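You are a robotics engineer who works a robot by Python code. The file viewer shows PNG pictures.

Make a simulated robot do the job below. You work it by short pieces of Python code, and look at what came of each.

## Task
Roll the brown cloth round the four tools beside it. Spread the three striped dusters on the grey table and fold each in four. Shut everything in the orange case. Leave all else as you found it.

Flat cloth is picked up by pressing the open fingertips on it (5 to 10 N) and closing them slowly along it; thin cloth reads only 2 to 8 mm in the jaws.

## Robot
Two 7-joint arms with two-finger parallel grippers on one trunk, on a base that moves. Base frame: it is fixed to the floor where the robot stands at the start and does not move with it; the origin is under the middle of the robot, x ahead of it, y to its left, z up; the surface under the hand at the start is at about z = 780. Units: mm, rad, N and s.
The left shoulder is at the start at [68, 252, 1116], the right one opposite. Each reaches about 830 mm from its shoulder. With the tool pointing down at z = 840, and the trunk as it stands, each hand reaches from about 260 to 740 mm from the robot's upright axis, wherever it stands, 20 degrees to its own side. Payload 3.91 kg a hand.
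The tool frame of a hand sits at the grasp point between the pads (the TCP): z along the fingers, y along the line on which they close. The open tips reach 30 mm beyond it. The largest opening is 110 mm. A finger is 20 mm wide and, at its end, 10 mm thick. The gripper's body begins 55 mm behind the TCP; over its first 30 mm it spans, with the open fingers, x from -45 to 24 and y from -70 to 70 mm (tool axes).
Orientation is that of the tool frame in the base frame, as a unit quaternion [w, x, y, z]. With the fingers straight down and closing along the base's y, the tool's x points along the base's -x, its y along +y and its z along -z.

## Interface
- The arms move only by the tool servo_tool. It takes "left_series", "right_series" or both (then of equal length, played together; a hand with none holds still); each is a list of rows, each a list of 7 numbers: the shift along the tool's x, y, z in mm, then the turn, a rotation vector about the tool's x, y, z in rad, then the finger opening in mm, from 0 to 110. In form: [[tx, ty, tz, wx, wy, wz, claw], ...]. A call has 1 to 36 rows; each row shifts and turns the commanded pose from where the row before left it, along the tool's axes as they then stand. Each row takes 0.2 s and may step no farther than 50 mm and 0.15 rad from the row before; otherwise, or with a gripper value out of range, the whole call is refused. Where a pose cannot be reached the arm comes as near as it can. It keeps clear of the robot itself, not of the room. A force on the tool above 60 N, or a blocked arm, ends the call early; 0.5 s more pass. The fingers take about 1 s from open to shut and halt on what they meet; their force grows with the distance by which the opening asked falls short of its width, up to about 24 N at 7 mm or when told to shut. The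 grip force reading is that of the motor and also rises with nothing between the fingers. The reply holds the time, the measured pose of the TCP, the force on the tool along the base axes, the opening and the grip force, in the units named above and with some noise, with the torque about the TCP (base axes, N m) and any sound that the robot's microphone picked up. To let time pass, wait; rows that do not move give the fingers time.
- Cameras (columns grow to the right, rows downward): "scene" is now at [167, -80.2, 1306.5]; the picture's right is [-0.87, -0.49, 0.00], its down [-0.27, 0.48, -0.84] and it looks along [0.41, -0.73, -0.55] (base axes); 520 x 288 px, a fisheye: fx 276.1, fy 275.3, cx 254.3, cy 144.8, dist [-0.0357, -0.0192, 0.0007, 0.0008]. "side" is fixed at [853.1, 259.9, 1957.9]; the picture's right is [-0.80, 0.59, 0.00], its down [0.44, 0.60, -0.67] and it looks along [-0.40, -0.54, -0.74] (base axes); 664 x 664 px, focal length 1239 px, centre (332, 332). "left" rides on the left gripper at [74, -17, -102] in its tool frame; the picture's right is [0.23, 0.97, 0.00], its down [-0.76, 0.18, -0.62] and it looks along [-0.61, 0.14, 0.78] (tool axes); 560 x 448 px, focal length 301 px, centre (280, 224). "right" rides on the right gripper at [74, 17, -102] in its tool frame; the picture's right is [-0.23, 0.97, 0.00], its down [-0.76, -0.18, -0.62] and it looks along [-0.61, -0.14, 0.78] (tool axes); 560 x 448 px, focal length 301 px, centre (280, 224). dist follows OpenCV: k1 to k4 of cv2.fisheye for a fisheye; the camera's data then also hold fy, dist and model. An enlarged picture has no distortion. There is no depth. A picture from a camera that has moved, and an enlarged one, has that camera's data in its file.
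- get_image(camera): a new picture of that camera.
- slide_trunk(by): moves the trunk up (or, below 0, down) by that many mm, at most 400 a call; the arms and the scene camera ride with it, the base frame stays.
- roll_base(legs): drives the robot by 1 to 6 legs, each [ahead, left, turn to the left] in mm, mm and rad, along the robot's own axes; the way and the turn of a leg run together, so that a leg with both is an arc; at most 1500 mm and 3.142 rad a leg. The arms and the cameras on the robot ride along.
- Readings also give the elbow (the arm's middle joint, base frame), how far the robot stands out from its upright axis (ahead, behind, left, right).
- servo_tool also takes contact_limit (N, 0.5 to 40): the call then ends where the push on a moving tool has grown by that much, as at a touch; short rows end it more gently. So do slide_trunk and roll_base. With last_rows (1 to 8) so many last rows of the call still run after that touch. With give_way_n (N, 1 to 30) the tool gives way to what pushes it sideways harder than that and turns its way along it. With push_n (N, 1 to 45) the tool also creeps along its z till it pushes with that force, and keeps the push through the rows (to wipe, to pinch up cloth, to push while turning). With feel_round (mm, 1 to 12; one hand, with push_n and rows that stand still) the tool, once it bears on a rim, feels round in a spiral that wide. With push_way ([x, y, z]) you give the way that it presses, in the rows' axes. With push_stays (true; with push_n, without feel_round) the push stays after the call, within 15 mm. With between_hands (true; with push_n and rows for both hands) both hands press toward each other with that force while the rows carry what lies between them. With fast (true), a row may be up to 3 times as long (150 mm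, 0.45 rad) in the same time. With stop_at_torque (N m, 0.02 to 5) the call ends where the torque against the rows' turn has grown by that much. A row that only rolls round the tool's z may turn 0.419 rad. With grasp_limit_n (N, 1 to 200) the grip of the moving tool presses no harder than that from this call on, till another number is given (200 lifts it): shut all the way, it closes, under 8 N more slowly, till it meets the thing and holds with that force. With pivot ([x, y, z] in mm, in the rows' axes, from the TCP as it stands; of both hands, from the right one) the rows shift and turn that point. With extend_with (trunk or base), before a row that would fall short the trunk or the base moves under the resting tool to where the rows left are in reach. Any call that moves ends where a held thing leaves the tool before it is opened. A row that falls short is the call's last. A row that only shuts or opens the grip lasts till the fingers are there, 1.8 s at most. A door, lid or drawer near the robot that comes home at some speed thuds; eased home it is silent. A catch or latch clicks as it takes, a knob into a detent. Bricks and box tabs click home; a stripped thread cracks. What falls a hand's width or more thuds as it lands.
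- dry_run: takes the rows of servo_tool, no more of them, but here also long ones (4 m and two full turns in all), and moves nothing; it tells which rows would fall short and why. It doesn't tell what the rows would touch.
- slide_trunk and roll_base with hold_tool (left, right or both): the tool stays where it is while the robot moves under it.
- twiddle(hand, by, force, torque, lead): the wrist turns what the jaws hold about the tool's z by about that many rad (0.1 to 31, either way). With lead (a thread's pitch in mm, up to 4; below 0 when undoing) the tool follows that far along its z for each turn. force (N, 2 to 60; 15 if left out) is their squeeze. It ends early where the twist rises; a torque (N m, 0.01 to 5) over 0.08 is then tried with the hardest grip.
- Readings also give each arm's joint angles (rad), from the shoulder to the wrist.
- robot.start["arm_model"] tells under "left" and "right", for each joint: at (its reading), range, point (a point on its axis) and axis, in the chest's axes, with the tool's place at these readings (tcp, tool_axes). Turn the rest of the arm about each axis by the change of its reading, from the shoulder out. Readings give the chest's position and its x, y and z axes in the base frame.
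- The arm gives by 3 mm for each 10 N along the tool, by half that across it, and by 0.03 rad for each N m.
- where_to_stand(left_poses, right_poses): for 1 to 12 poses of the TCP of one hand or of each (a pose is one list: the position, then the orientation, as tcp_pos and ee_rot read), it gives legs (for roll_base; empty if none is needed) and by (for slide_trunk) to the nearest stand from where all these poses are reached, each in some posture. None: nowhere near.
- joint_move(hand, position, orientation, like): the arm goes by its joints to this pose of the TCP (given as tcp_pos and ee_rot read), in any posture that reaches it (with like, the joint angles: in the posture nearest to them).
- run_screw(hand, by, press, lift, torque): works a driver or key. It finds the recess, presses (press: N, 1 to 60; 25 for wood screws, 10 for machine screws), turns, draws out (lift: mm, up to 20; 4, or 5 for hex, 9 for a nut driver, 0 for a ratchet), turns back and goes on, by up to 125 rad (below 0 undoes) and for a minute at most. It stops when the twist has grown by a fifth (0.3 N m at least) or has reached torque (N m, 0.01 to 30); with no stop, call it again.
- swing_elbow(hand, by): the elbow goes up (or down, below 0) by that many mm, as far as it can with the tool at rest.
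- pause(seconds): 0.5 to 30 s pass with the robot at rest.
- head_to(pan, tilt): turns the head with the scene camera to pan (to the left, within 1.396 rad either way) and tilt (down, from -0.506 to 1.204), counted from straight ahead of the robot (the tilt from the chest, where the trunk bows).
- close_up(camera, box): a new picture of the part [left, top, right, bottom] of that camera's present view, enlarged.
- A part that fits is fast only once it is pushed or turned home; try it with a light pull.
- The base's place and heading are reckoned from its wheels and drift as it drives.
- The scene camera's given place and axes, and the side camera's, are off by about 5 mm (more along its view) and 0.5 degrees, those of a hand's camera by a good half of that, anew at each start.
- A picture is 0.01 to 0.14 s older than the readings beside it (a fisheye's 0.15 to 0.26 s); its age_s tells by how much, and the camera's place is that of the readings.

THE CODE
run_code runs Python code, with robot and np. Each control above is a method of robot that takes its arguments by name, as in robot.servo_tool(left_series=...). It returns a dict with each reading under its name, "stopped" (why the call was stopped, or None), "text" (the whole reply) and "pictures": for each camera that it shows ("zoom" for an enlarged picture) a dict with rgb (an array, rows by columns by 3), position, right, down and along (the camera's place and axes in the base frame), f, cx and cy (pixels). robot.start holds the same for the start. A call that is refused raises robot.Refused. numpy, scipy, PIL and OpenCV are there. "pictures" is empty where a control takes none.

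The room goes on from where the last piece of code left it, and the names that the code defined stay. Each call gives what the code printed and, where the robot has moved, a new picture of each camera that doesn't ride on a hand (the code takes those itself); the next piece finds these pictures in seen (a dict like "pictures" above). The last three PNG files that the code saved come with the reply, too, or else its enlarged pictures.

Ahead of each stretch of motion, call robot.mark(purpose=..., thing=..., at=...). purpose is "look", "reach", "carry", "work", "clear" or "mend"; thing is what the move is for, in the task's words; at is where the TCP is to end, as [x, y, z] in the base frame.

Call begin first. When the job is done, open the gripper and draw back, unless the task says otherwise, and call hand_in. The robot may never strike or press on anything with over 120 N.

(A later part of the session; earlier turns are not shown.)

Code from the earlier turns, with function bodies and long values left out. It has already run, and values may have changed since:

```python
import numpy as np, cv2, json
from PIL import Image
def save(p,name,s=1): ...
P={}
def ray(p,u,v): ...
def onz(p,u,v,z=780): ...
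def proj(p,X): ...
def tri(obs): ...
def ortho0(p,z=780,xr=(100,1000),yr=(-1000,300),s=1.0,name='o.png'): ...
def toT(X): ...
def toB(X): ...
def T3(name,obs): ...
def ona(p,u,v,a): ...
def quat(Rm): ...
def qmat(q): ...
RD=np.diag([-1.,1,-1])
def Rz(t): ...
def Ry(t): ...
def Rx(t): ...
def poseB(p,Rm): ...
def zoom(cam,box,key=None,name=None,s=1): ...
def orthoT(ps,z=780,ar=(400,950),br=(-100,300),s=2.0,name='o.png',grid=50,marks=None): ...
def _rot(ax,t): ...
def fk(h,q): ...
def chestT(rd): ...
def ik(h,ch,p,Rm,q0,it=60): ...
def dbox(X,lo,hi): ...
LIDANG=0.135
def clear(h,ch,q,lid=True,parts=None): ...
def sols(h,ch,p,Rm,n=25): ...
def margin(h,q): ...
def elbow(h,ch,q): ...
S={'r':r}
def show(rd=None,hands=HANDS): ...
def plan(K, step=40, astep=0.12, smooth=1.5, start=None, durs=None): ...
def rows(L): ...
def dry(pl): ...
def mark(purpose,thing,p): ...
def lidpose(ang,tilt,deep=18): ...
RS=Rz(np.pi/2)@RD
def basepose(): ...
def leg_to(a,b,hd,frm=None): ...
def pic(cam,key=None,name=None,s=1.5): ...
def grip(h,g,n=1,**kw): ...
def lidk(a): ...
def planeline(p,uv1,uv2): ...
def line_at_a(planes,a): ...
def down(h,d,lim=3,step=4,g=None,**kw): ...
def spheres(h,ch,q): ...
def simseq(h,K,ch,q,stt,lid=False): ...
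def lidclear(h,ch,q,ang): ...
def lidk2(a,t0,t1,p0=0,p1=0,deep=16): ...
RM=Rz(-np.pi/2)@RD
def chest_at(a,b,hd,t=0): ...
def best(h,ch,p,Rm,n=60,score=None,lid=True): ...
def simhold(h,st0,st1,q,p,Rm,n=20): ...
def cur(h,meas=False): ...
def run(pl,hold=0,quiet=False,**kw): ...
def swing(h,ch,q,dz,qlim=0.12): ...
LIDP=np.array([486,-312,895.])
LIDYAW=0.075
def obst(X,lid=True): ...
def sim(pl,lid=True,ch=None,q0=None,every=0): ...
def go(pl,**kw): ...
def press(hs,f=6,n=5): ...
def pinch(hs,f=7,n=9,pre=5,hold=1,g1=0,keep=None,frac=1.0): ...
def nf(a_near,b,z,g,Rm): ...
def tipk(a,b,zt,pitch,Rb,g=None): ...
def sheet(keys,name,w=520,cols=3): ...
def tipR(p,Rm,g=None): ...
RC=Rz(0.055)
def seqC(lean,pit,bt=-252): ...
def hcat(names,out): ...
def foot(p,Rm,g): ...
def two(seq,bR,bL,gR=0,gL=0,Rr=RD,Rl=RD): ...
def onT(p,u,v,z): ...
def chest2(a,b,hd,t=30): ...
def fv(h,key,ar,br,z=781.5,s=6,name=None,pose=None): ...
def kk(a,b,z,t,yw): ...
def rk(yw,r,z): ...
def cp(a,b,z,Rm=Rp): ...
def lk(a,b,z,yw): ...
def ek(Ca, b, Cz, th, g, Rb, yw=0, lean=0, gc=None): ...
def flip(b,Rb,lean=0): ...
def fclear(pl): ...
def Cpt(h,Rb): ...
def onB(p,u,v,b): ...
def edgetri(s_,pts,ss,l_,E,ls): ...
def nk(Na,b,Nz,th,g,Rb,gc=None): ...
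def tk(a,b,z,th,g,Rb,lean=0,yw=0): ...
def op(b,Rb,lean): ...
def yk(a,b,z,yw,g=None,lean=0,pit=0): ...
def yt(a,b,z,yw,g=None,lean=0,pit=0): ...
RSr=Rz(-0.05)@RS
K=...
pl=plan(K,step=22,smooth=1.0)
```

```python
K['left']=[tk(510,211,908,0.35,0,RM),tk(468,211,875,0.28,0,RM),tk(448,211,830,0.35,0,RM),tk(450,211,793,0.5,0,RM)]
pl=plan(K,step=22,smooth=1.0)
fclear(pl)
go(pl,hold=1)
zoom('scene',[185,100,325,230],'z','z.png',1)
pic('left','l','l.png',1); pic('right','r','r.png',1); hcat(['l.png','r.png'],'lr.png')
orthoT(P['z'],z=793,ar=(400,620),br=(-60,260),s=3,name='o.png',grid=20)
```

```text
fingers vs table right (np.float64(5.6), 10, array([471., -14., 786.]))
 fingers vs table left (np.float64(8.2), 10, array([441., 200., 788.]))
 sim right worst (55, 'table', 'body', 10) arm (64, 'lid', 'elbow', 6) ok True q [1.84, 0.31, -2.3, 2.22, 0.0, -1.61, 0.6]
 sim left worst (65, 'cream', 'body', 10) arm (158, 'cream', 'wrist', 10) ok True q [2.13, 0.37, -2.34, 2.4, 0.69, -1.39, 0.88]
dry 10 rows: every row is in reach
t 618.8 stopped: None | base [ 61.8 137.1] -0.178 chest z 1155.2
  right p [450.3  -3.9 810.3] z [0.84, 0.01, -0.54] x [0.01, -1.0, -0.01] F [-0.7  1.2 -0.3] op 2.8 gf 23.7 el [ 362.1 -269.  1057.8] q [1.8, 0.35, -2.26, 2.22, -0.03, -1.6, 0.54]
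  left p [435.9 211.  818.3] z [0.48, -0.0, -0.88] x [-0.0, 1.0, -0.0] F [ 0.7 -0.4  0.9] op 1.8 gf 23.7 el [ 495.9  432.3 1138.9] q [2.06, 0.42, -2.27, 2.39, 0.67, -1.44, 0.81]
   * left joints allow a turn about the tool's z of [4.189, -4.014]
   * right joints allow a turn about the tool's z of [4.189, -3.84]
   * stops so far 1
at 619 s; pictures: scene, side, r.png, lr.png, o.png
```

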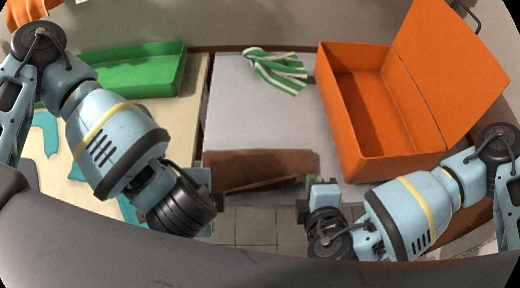

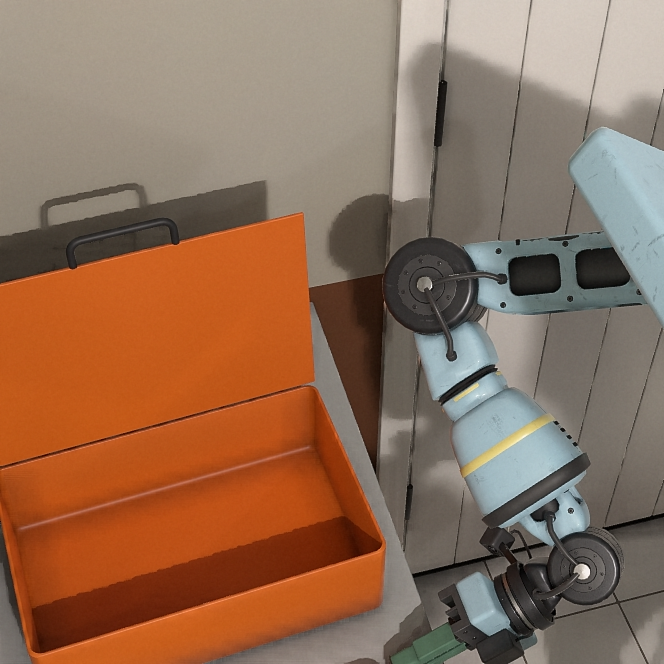

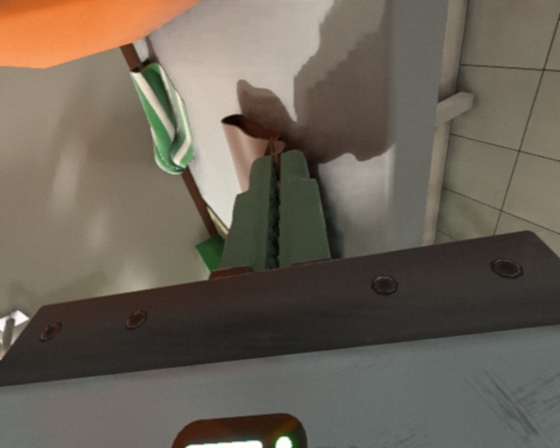

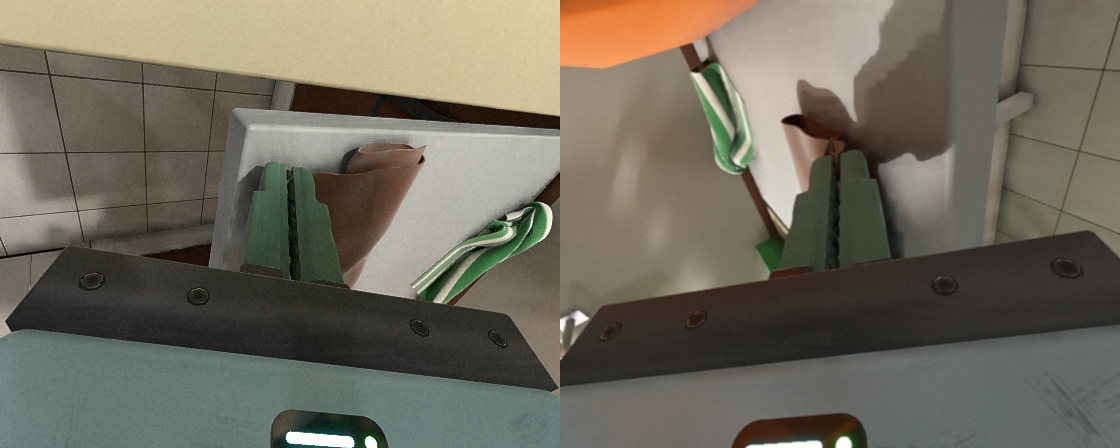

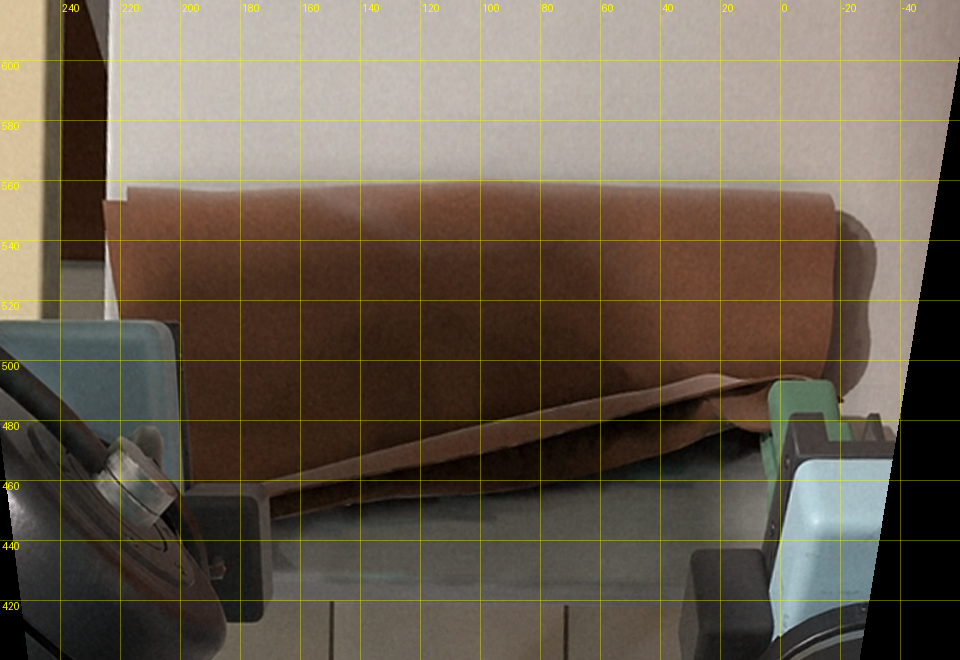

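```python
K={'right':[tk(472,-3,800,1.0,17,RS),tk(440,-3,799,0.95,17,RS),tk(432,0,825,0.7,24,RS),tk(440,0,850,0.45,40,RS)],
   'left':[tk(449,211,796,0.5,17,RM),tk(436,211,796,0.5,17,RM),tk(432,216,816,0.4,20,RM),tk(440,235,840,0.2,24,RM)]}
pl=plan(K,step=[10,10,16,25],durs=[1.5,0,0,0],smooth=1.0)
fclear(pl)
mark('clear','brown cloth',K['right'][-1][0])
go(pl)
zoom('scene',[185,100,325,230],'z','z.png',1)
pic('left','l','l.png',1); pic('right','r','r.png',1); hcat(['l.png','r.png'],'lr.png')
orthoT(P['z'],z=793,ar=(400,620),br=(-60,260),s=3,name='o.png',grid=20)
```

```text
fingers vs table right (np.float64(4.1), 4, array([442.,   8., 784.]))
 fingers vs table left (np.float64(7.1), 0, array([441., 222., 787.]))
 sim right worst (55, 'table', 'body', 0) arm (65, 'lid', 'elbow', 8) ok True q [2.02, 0.46, -1.93, 2.32, 0.86, -1.4, 0.25]
 sim left worst (64, 'cream', 'body', 0) arm (157, 'cream', 'wrist', 0) ok True q [2.26, 0.63, -2.18, 2.42, 1.14, -1.2, 0.47]
dry 10 rows: every row is in reach
t 621.9 stopped: None | base [ 61.7 137. ] -0.178 chest z 1155.1
  right p [427.2   0.7 877.3] z [0.44, -0.0, -0.9] x [-0.0, -1.0, 0.0] F [-0.4  0.  -0.4] op 40.0 gf 0.0 el [ 358.8 -296.8 1128. ] q [1.99, 0.46, -1.91, 2.32, 0.86, -1.43, 0.23]
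  left p [433.5 235.2 869.6] z [0.2, -0.0, -0.98] x [-0.0, 1.0, -0.0] F [-0.3  0.3  0.2] op 23.7 gf 0.2 el [ 472.2  500.3 1194.9] q [2.26, 0.64, -2.18, 2.42, 1.14, -1.2, 0.47]
   * left joints allow a turn about the tool's z of [3.665, -2.793]
   * right joints allow a turn about the tool's z of [3.491, -4.014]
   * stops so far 1
at 622 s; pictures: scene, side, r.png, lr.png, o.png
```

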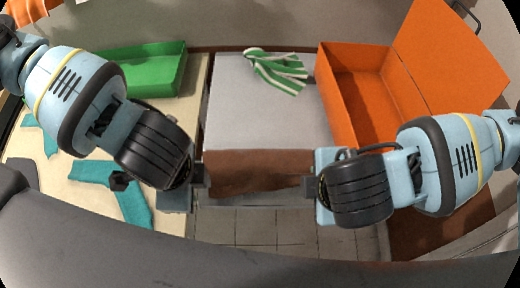

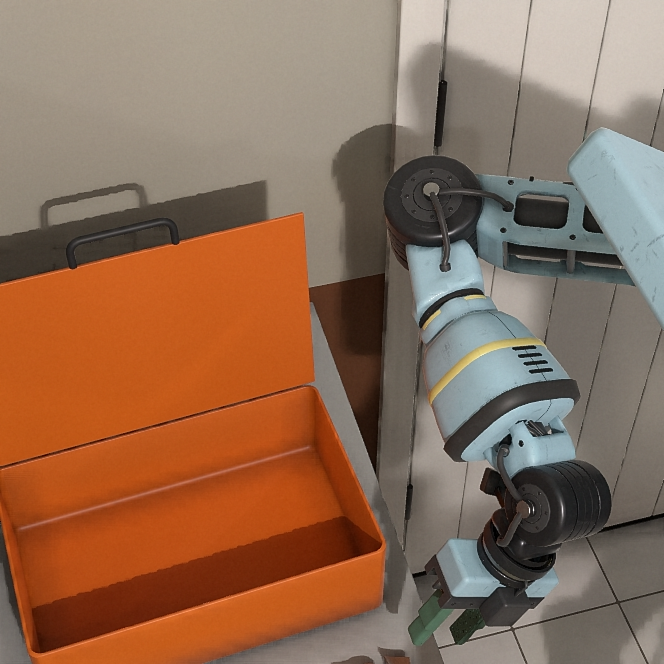

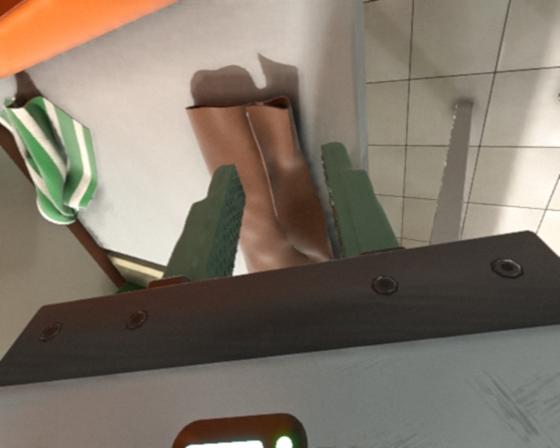

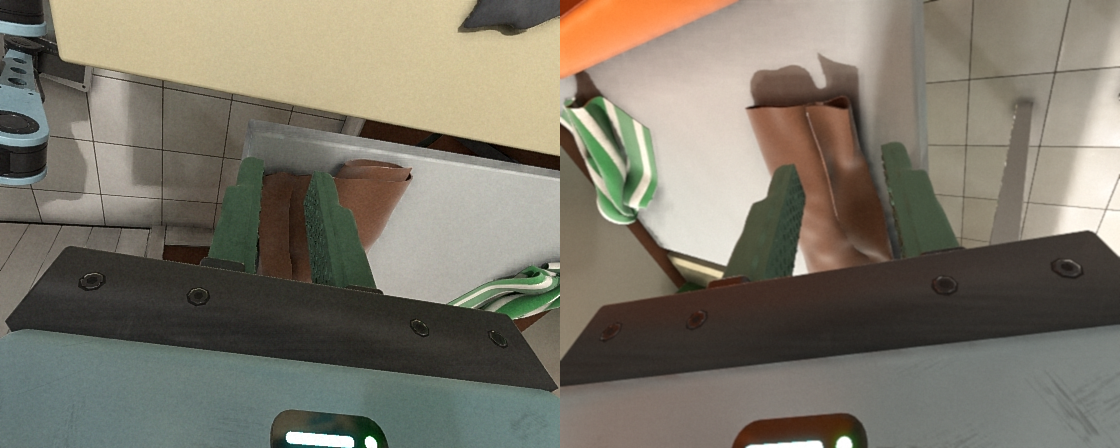

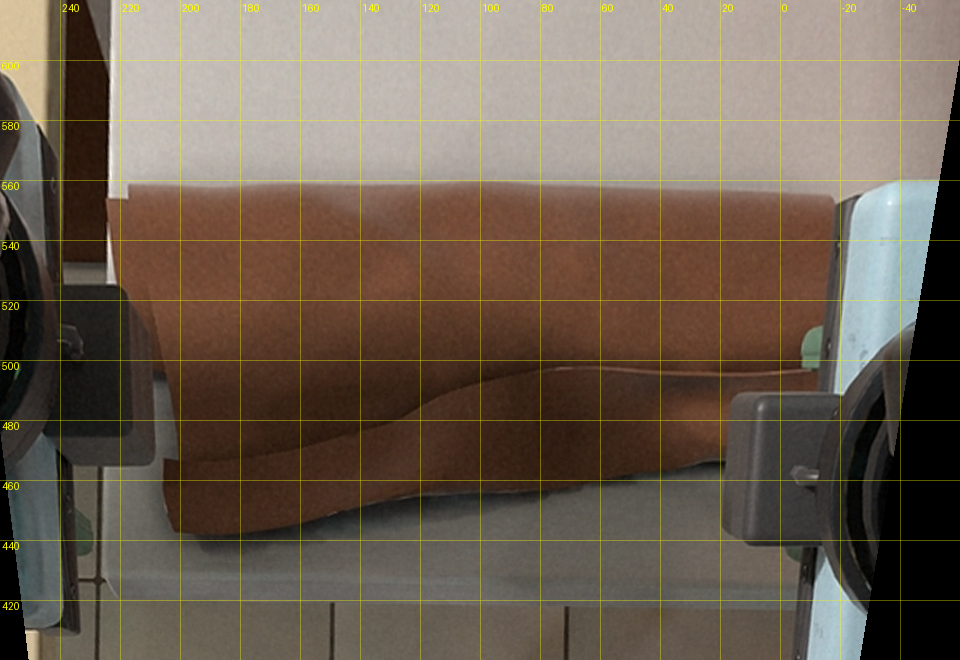

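```python
zoom('right',[170,60,330,188],'rz','b.png',1);zoom('left',[240,130,430,282],'lz','a.png',1);hcat(['a.png','b.png'],'c.png')
zoom('scene',[275,150,325,200],'zr','zr.png',1);zoom('scene',[195,155,245,205],'zl','zl.png',1);hcat(['zl.png','zr.png'],'d.png')
Image.open('c.png').save('c.png');Image.open('d.png').save('d.png')
```

```text
at 622 s; pictures: zl.png, c.png, d.png
```

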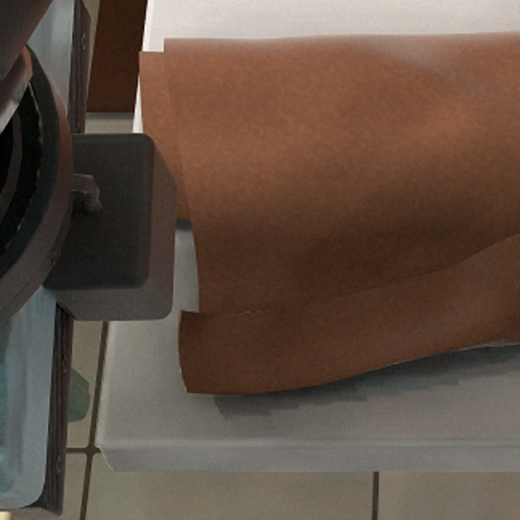

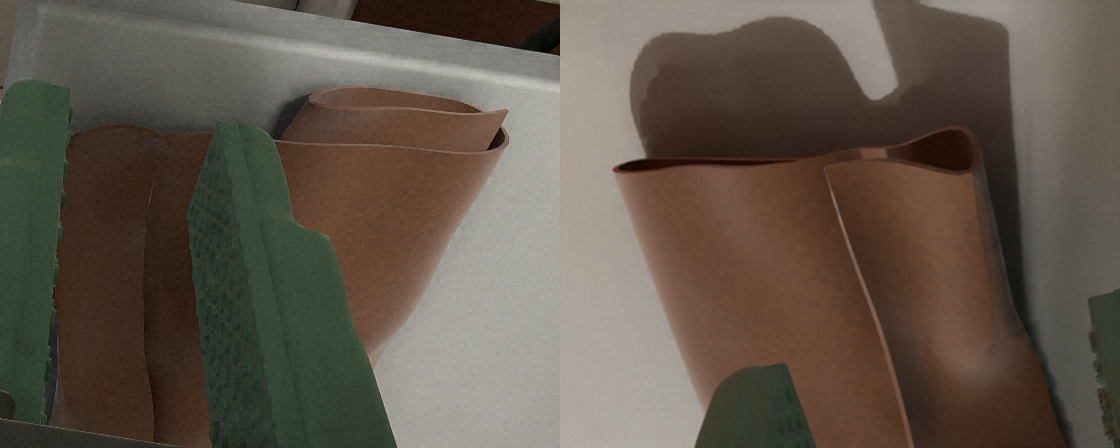

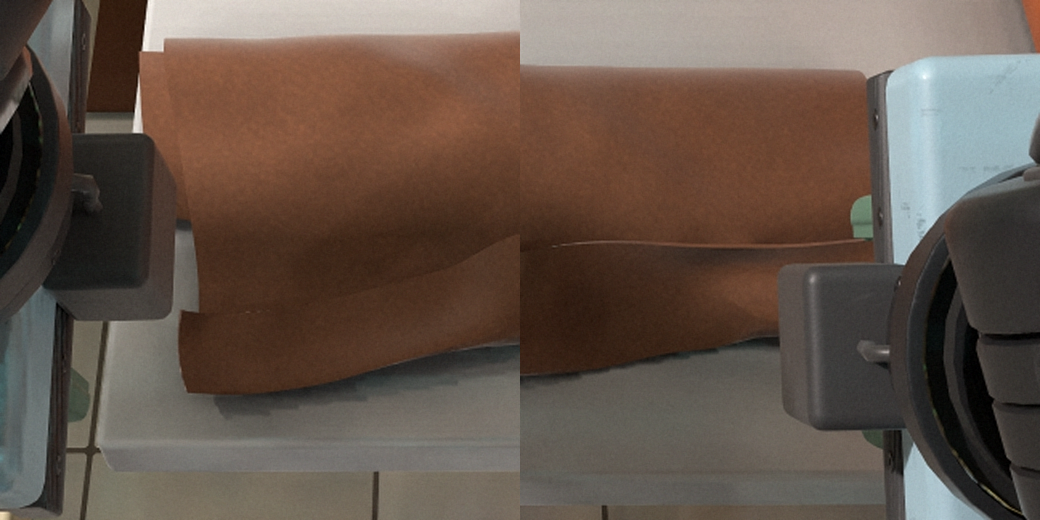

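```python
def Nk(a,b,z,th,Rb): return tk(a+10.5*np.cos(th),b,z+10.5*np.sin(th),th,0,Rb)
K={'right':[Nk(492,36,828,0.25,RS),Nk(499,40,812,0.2,RS),Nk(497,40,803,0.2,RS),Nk(480,40,797,0.2,RS),Nk(465,40,788,0.2,RS),Nk(428,40,783.5,0.2,RS),Nk(424,40,812,0.2,RS)],
   'left':[Nk(468,186,815,0.25,RM),Nk(476,178,797,0.3,RM),Nk(476,178,785,0.3,RM),Nk(464,178,783,0.3,RM),Nk(450,178,783,0.25,RM),Nk(420,178,783,0.25,RM),Nk(420,186,812,0.25,RM)]}
pl=plan(K,step=[30,14,8,12,12,14,16],smooth=0.6)
fclear(pl)
mark('work','brown cloth, outer hem',K['right'][-2][0])
go(pl)
zoom('scene',[185,100,325,230],'z','z.png',1)
pic('left','l','l.png',1); pic('right','r','r.png',1); hcat(['l.png','r.png'],'lr.png')
orthoT(P['z'],z=793,ar=(400,620),br=(-60,260),s=3,name='o.png',grid=20)
```

```text
fingers vs table right (np.float64(4.9), 11, array([439.,  29., 785.]))
 fingers vs table left (np.float64(3.1), 8, array([460., 167., 783.]))
 sim right worst (36, 'caseN', 'cam', 7) arm (64, 'lid', 'elbow', 1) ok True q [1.94, 0.33, -1.87, 2.1, 1.13, -1.34, 0.11]
 sim left worst (76, 'table', 'body', 6) arm (166, 'table', 'wrist', 7) ok True q [2.15, 0.43, -2.15, 2.34, 1.05, -1.26, 0.64]
dry 14 rows: every row is in reach
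t 625.2 stopped: None | base [ 61.7 137. ] -0.178 chest z 1155.0
  right p [428.3  39.1 842.8] z [0.2, 0.0, -0.98] x [-0.0, -1.0, -0.0] F [-0.6 -0.1 -0.5] op 0.0 gf 18.4 el [ 378.4 -258.6 1109.9] q [1.94, 0.33, -1.87, 2.1, 1.13, -1.34, 0.11]
  left p [422.6 186.4 843.3] z [0.25, 0.0, -0.97] x [0.0, 1.0, 0.0] F [-0.2  0.8  0.1] op 0.0 gf 18.6 el [ 494.5  432.8 1169. ] q [2.15, 0.43, -2.15, 2.34, 1.05, -1.26, 0.64]
   * left joints allow a turn about the tool's z of [4.014, -2.967]
   * right joints allow a turn about the tool's z of [3.316, -3.316]
   * stops so far 1
at 625 s; pictures: scene, side, r.png, lr.png, o.png
```

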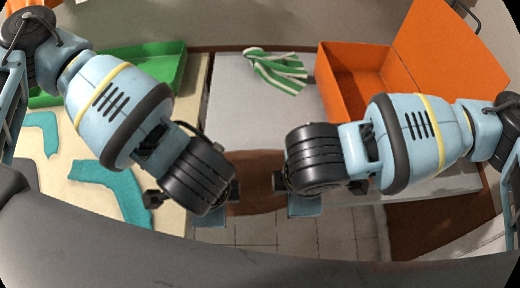

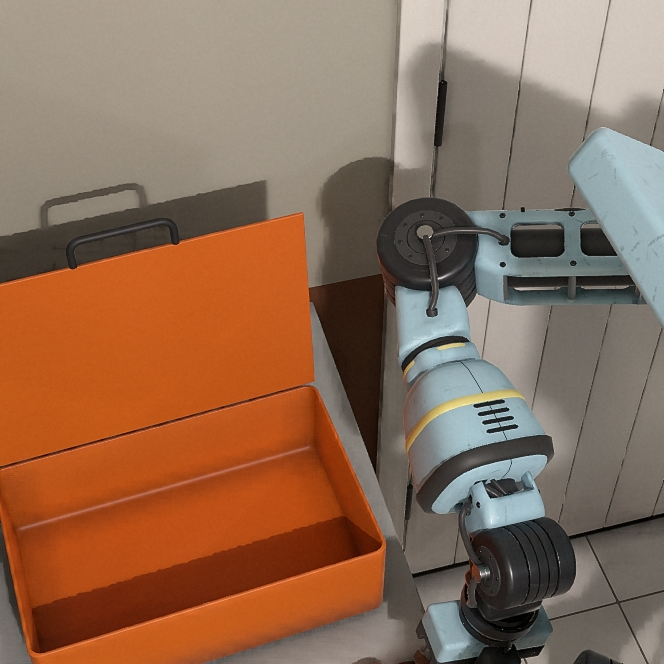

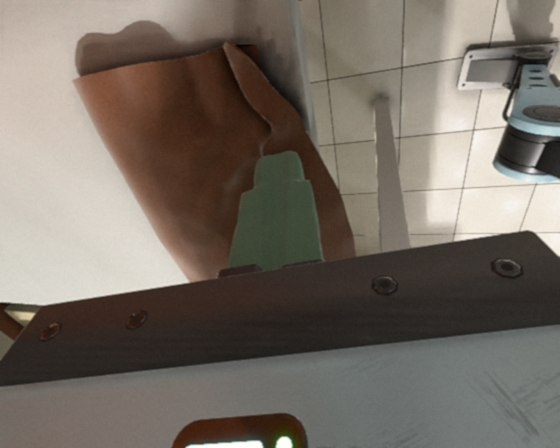

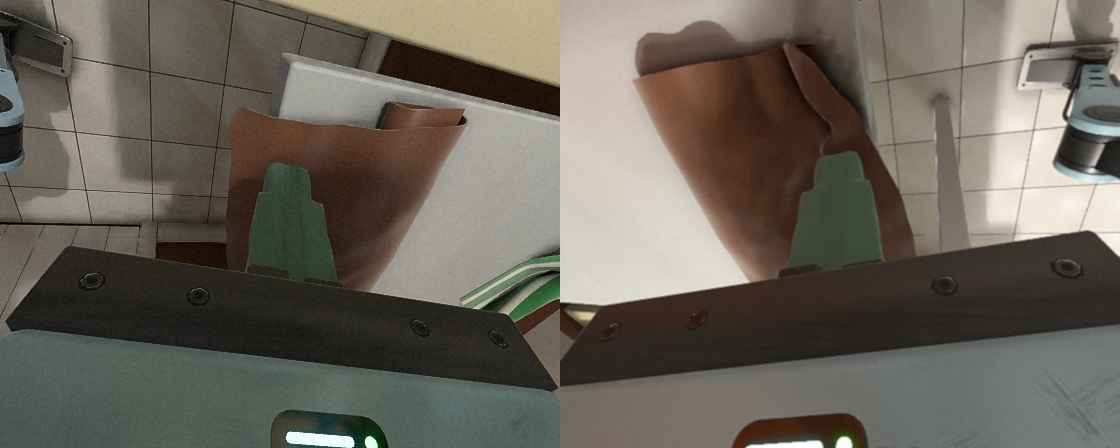

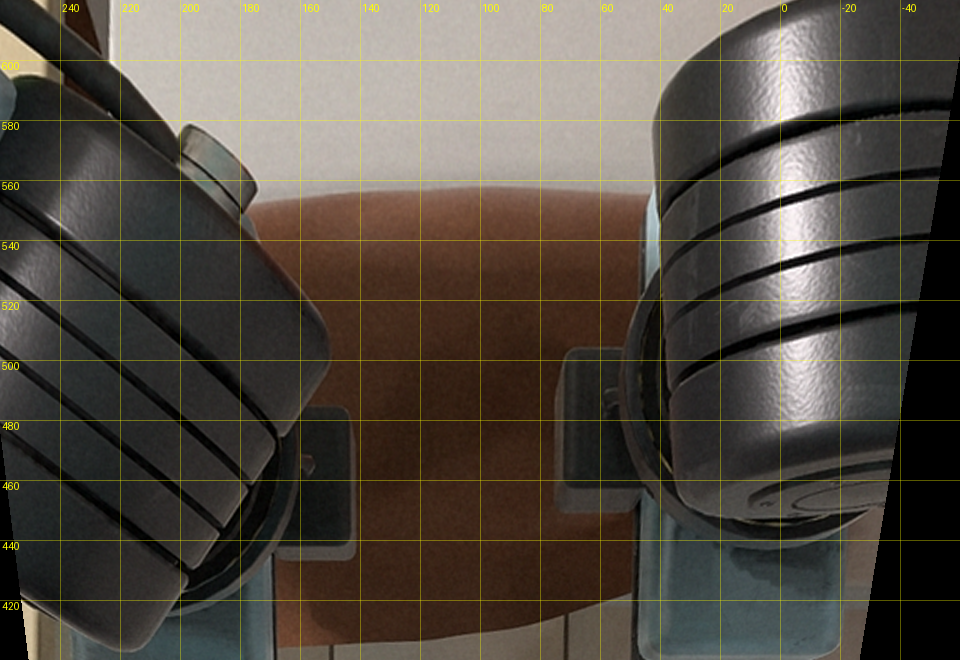

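```python
print(RC.round(3),LIDP,LIDYAW,LIDANG)
def ck(a,b,zt,lean,g=None,pit=0.1,yw=0.055): return tipR((a,b,zt),Rz(yw)@Ry(-pit)@Rx(-lean)@RD,g)
for stn in [None,(102,122,-0.291),(100,100,-0.178),(62,137,-0.3)]:
    ch=chestT(S['r']) if stn is None else chest2(*stn,t=26)
    K={'right':[yk(528,80,850,1.57,60),yk(528,80,812,1.57,60),yk(540,70,940,1.57),yk(600,-60,1040,0.7),ck(625,-230,990,0.3,pit=0),ck(625,-278,880,0.55,pit=0),ck(625,-245,795,0.35,pit=0)]}
    print(stn);sim(plan(K),ch=ch,every=5 if stn is None else 0)
zoom('right',[190,20,330,160],'rz','b.png',1)
```

```text
[[ 1.  -0.1  0. ]
 [ 0.1  1.   0. ]
 [ 0.   0.   1. ]] [ 486. -312.  895.] 0.075 0.135
None
    right 0 True [428.3  39.1 842.8] el [ 377.9 -258.8 1110. ] [1.94, 0.33, -1.87, 2.1, 1.13, -1.34, 0.11] (66, 'lid', 'elbow')
    right 5 True [530.1  78.2 835.7] el [ 399.3 -191.  1101.3] [1.91, 0.12, -1.79, 1.49, 1.47, -1.33, -0.35] (67, 'caseL', 'cam')
    right 10 True [558.8  29.3 971.3] el [ 390.5 -229.2 1174.2] [2.11, 0.24, -1.65, 1.52, 1.66, -1.52, -0.21] (86, 'lid', 'elbow')
    right 15 True [ 598.9  -61.2 1036.2] el [ 370.2 -266.6 1206.7] [2.22, 0.36, -1.63, 1.38, 1.74, -1.62, 0.13] (92, 'lid', 'elbow')
    right 20 True [ 620.4 -194.  1022.3] el [ 348.5 -302.5 1210.9] [2.25, 0.49, -1.77, 1.31, 1.57, -1.66, 0.45] (76, 'lid', 'fore')
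    right 25 True [ 624.3 -250.3  869.8] el [ 359.4 -297.3 1141. ] [2.04, 0.46, -1.96, 1.24, 1.31, -1.47, 0.61] (23, 'lid', 'body')
    right 27 True [ 624.4 -234.7  823.2] el [ 360.5 -292.5 1113.5] [1.95, 0.44, -1.93, 1.18, 1.35, -1.37, 0.58] (23, 'lid', 'body')
 sim right worst (23, 'lid', 'body', 25) arm (33, 'lid', 'fore', 27) ok True q [1.95, 0.44, -1.93, 1.18, 1.35, -1.37, 0.58]
(102, 122, -0.291)
 sim right worst (20, 'lid', 'fore', 27) arm (20, 'lid', 'fore', 27) ok True q [1.93, 0.36, -1.91, 1.28, 1.32, -1.41, 0.66]
(100, 100, -0.178)
 sim right worst (-2, 'lid', 'fore', 27) arm (-2, 'lid', 'fore', 27) ok True q [1.94, 0.5, -1.91, 1.44, 1.3, -1.44, 0.78]
(62, 137, -0.3)
 sim right worst (23, 'lid', 'body', 25) arm (44, 'lid', 'fore', 27) ok True q [1.92, 0.24, -1.91, 1.0, 1.37, -1.37, 0.49]
at 625 s; pictures: b.png
```

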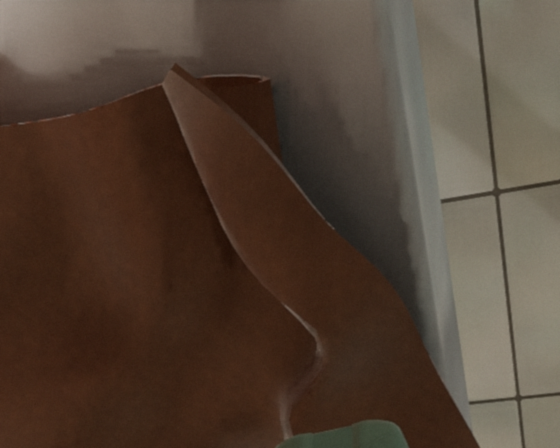

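```python
K={'right':[yk(470,55,852,1.57,50,pit=0.1),yk(527,78,846,1.57,78)],'left':[yk(440,235,865,-1.57,20,pit=0.15),yk(470,285,895,-1.45,30,pit=0.05)]}
pl=plan(K,step=25,smooth=1.0)
mark('reach','rolled brown cloth',K['right'][-1][0])
go(pl)
zoom('scene',[185,100,325,230],'z','z.png',1)
pic('left','l','l.png',1); pic('right','r','r.png',1); hcat(['l.png','r.png'],'lr.png')
fv('right','r',(440,600),(-30,130),z=792,s=4,name='a.png')
orthoT(P['z'],z=793,ar=(400,620),br=(-60,260),s=3,name='o.png',grid=20);hcat(['o.png','a.png'],'c.png');Image.open('lr.png').save('lr.png');Image.open('c.png').save('c.png')
```

```text
sim right worst (65, 'caseN', 'cam', 3) arm (66, 'lid', 'elbow', 0) ok True q [1.92, 0.13, -1.78, 1.52, 1.48, -1.35, -0.34]
 sim left worst (113, 'cream', 'body', 0) arm (201, 'table', 'wrist', 0) ok True q [2.37, 0.86, -2.19, 2.31, 1.44, -1.16, 0.15]
dry 6 rows: every row is in reach
t 627.2 stopped: None | base [ 61.7 137. ] -0.178 chest z 1156.0
  right p [525.9  78.9 846.2] z [0.0, -0.0, -1.0] x [0.0, -1.0, 0.0] F [-0.6 -0.2 -0.4] op 78.0 gf 0.0 el [ 398.8 -194.  1106.1] q [1.92, 0.13, -1.77, 1.52, 1.47, -1.35, -0.34]
  left p [470.2 284.  896.1] z [0.05, 0.0, -1.0] x [-0.12, 0.99, -0.0] F [-0.9  0.4  0.3] op 31.1 gf 0.1 el [ 433.3  565.7 1208. ] q [2.35, 0.86, -2.17, 2.31, 1.44, -1.18, 0.16]
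   * left joints allow a turn about the tool's z of [3.142, -2.793]
   * right joints allow a turn about the tool's z of [3.316, -2.618]
   * stops so far 1
at 627 s; pictures: scene, side, o.png, lr.png, c.png
```

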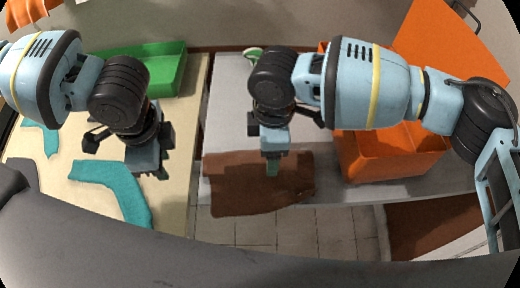

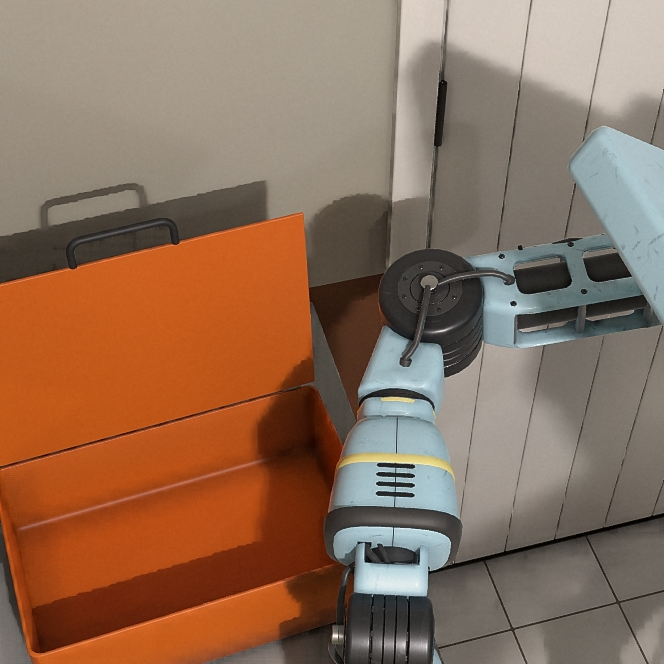

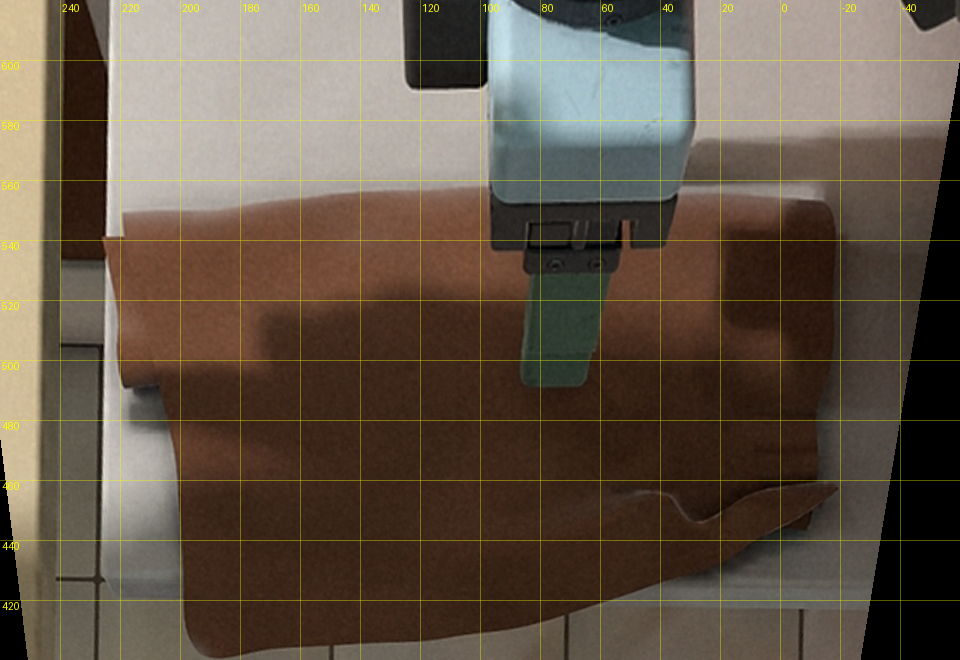

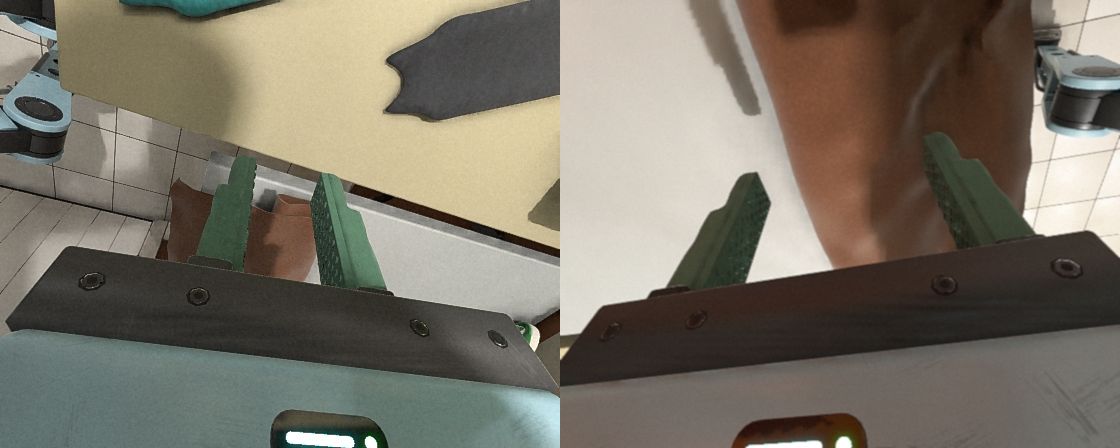

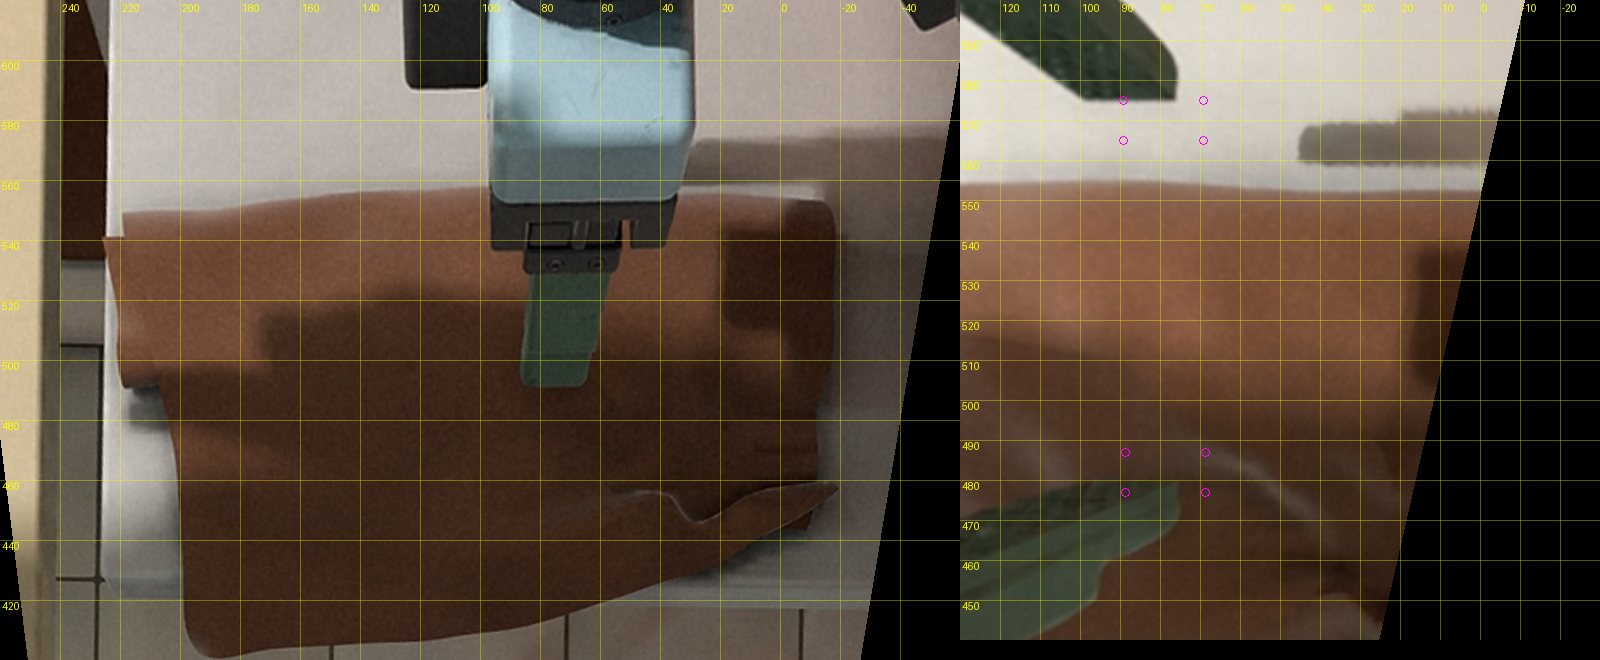

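```python
run(plan({'right':[yk(523,76,822,1.57,78)]},step=12,smooth=0.5),quiet=True)
down('right',9.5,lim=3,step=4)
run(plan({'right':[(cur('right')[0]+[2,0,0],None,62)]},durs=[2],smooth=0),quiet=True,grasp_limit_n=10)
grip('right',44,grasp_limit_n=10)
zoom('scene',[185,100,325,230],'z','z.png',1); pic('right','r','r.png',1); hcat(['z.png','r.png'],'c.png')
```

```text
t 629.3 stopped: None | base [ 61.8 137.1] -0.178 chest z 1156.0
  right p [524.3  76.8 813. ] z [0.0, -0.0, -1.0] x [-0.0, -1.0, 0.0] F [-0.5 -0.3 -0.4] op 78.0 gf 0.1 el [ 395.9 -191.9 1086. ] q [1.86, 0.12, -1.8, 1.49, 1.42, -1.31, -0.34]
   * right joints allow a turn about the tool's z of [3.84, -2.618]
   * stops so far 1
t 631.7 stopped: stopped in row 1 (right hand): the held thing left the tool; the commanded pose is now the measured one | base [ 61.8 137.1] -0.178 chest z 1156.0
  right p [526.1  76.2 812.9] z [0.0, -0.0, -1.0] x [-0.0, -1.0, 0.0] F [-0.5 -0.2  0. ] op 42.6 gf 0.5 el [ 395.9 -191.9 1086. ] q [1.86, 0.12, -1.8, 1.49, 1.42, -1.31, -0.35]
   * left_mean force [-0.66, 0.73, 0.1]
   * right_mean force [-0.47, 0.02, 0.21]
   * right joints allow a turn about the tool's z of [3.84, -2.618]
   * stops so far 1
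   * stopped in row 1 (right hand) the held thing left the tool; the commanded pose is now the measured one
at 632 s; pictures: scene, side, z.png, r.png, c.png
```

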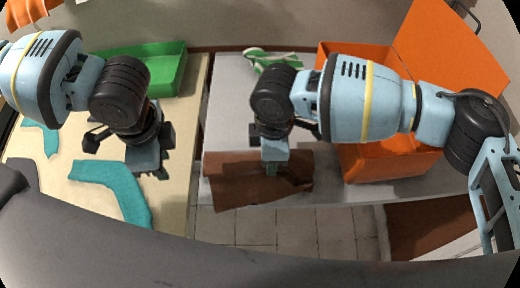

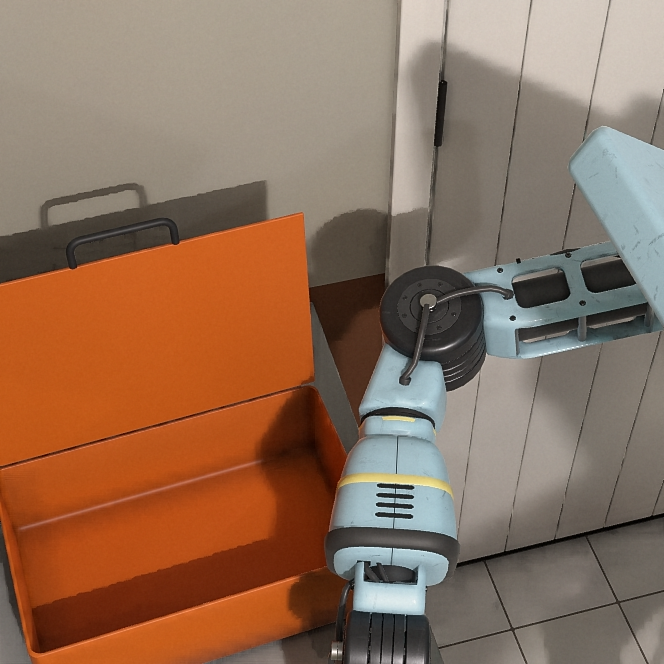

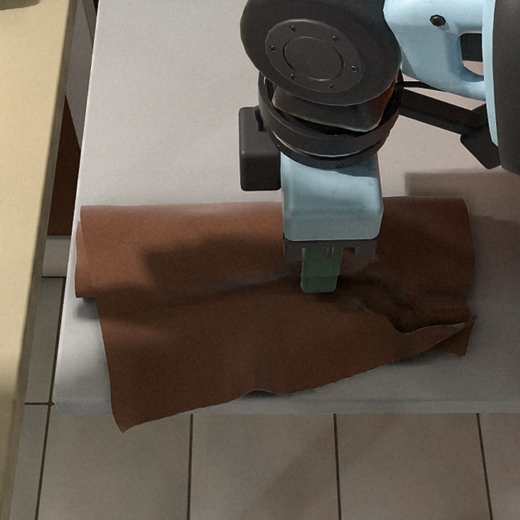

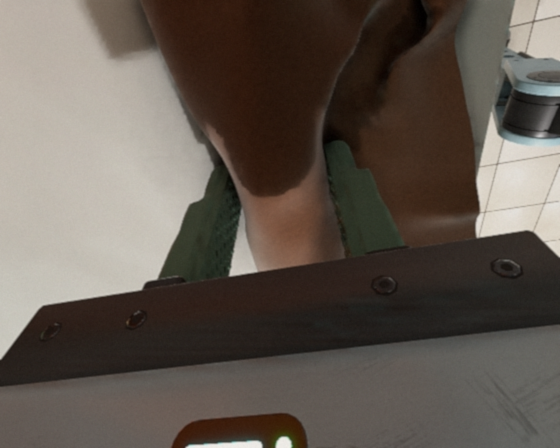

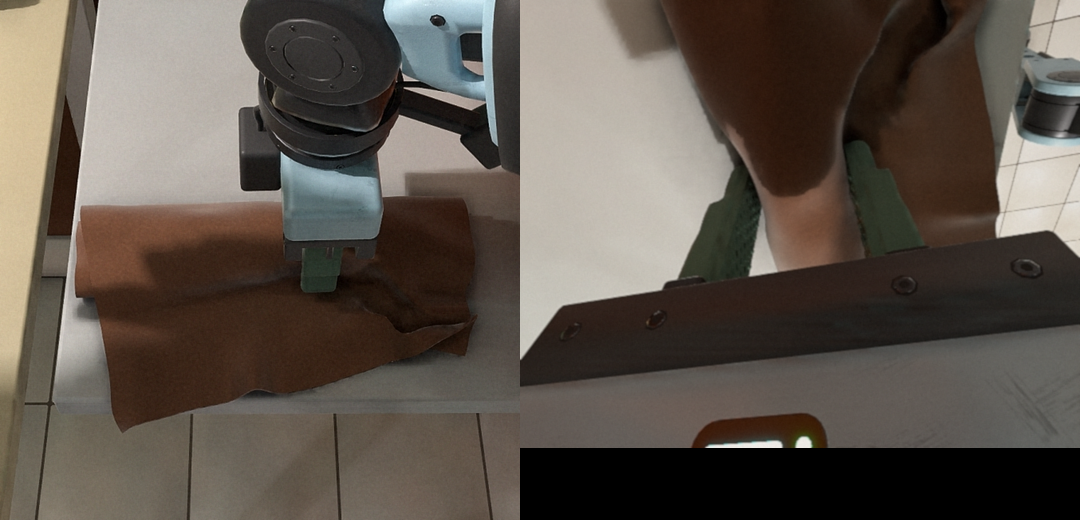

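```python
grip('right',32,grasp_limit_n=10)
zoom('scene',[215,125,315,205],'z','z.png',1); pic('right','r','r.png',1); hcat(['z.png','r.png'],'c.png')
```

```text
t 632.5 stopped: None | base [ 61.8 137.1] -0.178 chest z 1156.0
  right p [526.   76.1 813. ] z [0.0, -0.0, -1.0] x [-0.0, -1.0, 0.0] F [-0.5 -0.2 -0.3] op 37.5 gf 9.4 el [ 395.9 -191.9 1086. ] q [1.86, 0.12, -1.8, 1.49, 1.42, -1.31, -0.35]
   * left_mean force [-0.66, 0.76, 0.12]
   * right_mean force [-0.49, 0.05, -0.08]
   * right joints allow a turn about the tool's z of [3.84, -2.618]
   * stops so far 1
at 633 s; pictures: scene, side, z.png, r.png, c.png
```

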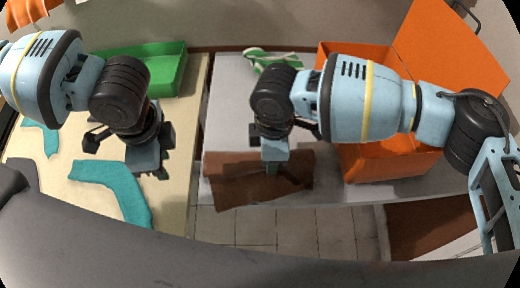

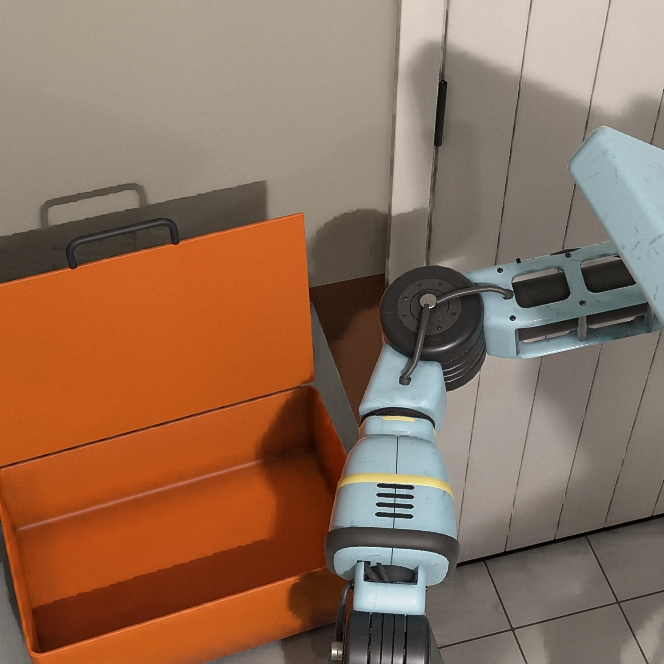

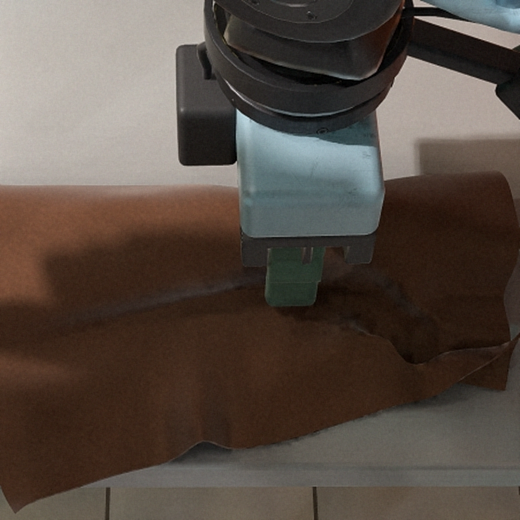

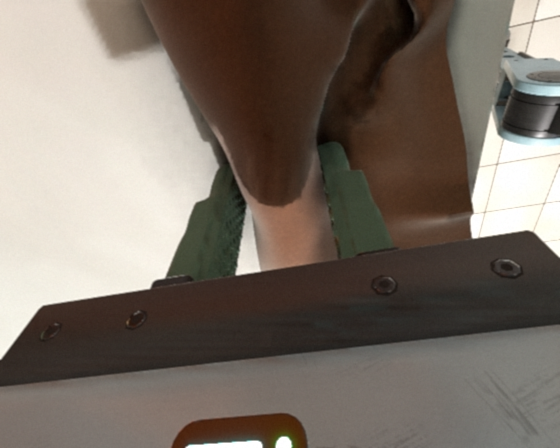

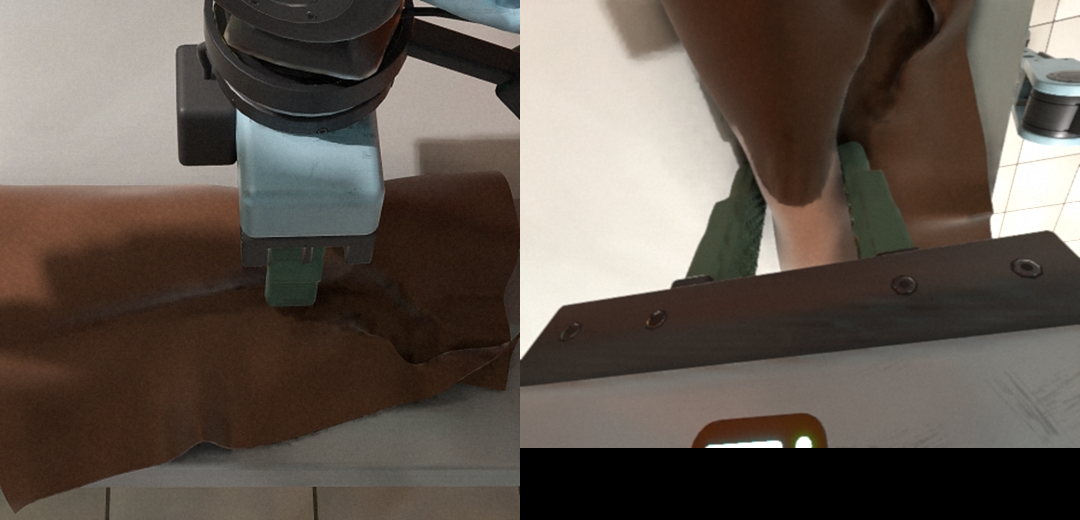

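```python
mark('carry','rolled brown cloth with the tools',(624,-235,823))
rd=run(plan({'right':[yk(528,72,842,1.57)]},step=8,smooth=1.0),hold=2)
zoom('scene',[185,100,325,230],'z','z.png',1); pic('right','r','r.png',1); zoom('left',[150,140,400,340],'lz','l.png',1);hcat(['z.png','r.png','l.png'],'c.png')
```

```text
t 633.7 stopped: stopped in row 5 (right hand): the held thing left the tool; the commanded pose is now the measured one | base [ 61.8 137.1] -0.178 chest z 1156.0
  right p [527.5  71.9 840.5] z [0.0, 0.0, -1.0] x [-0.0, -1.0, -0.0] F [-0.6 -0.1 -0.3] op 31.7 gf 0.1 el [ 396.6 -199.3 1100.1] q [1.9, 0.14, -1.76, 1.52, 1.45, -1.35, -0.34]
   * right joints allow a turn about the tool's z of [3.316, -2.618]
   * stops so far 1
   * stopped in row 5 (right hand) the held thing left the tool; the commanded pose is now the measured one
at 634 s; pictures: scene, side, r.png, l.png, c.png
```

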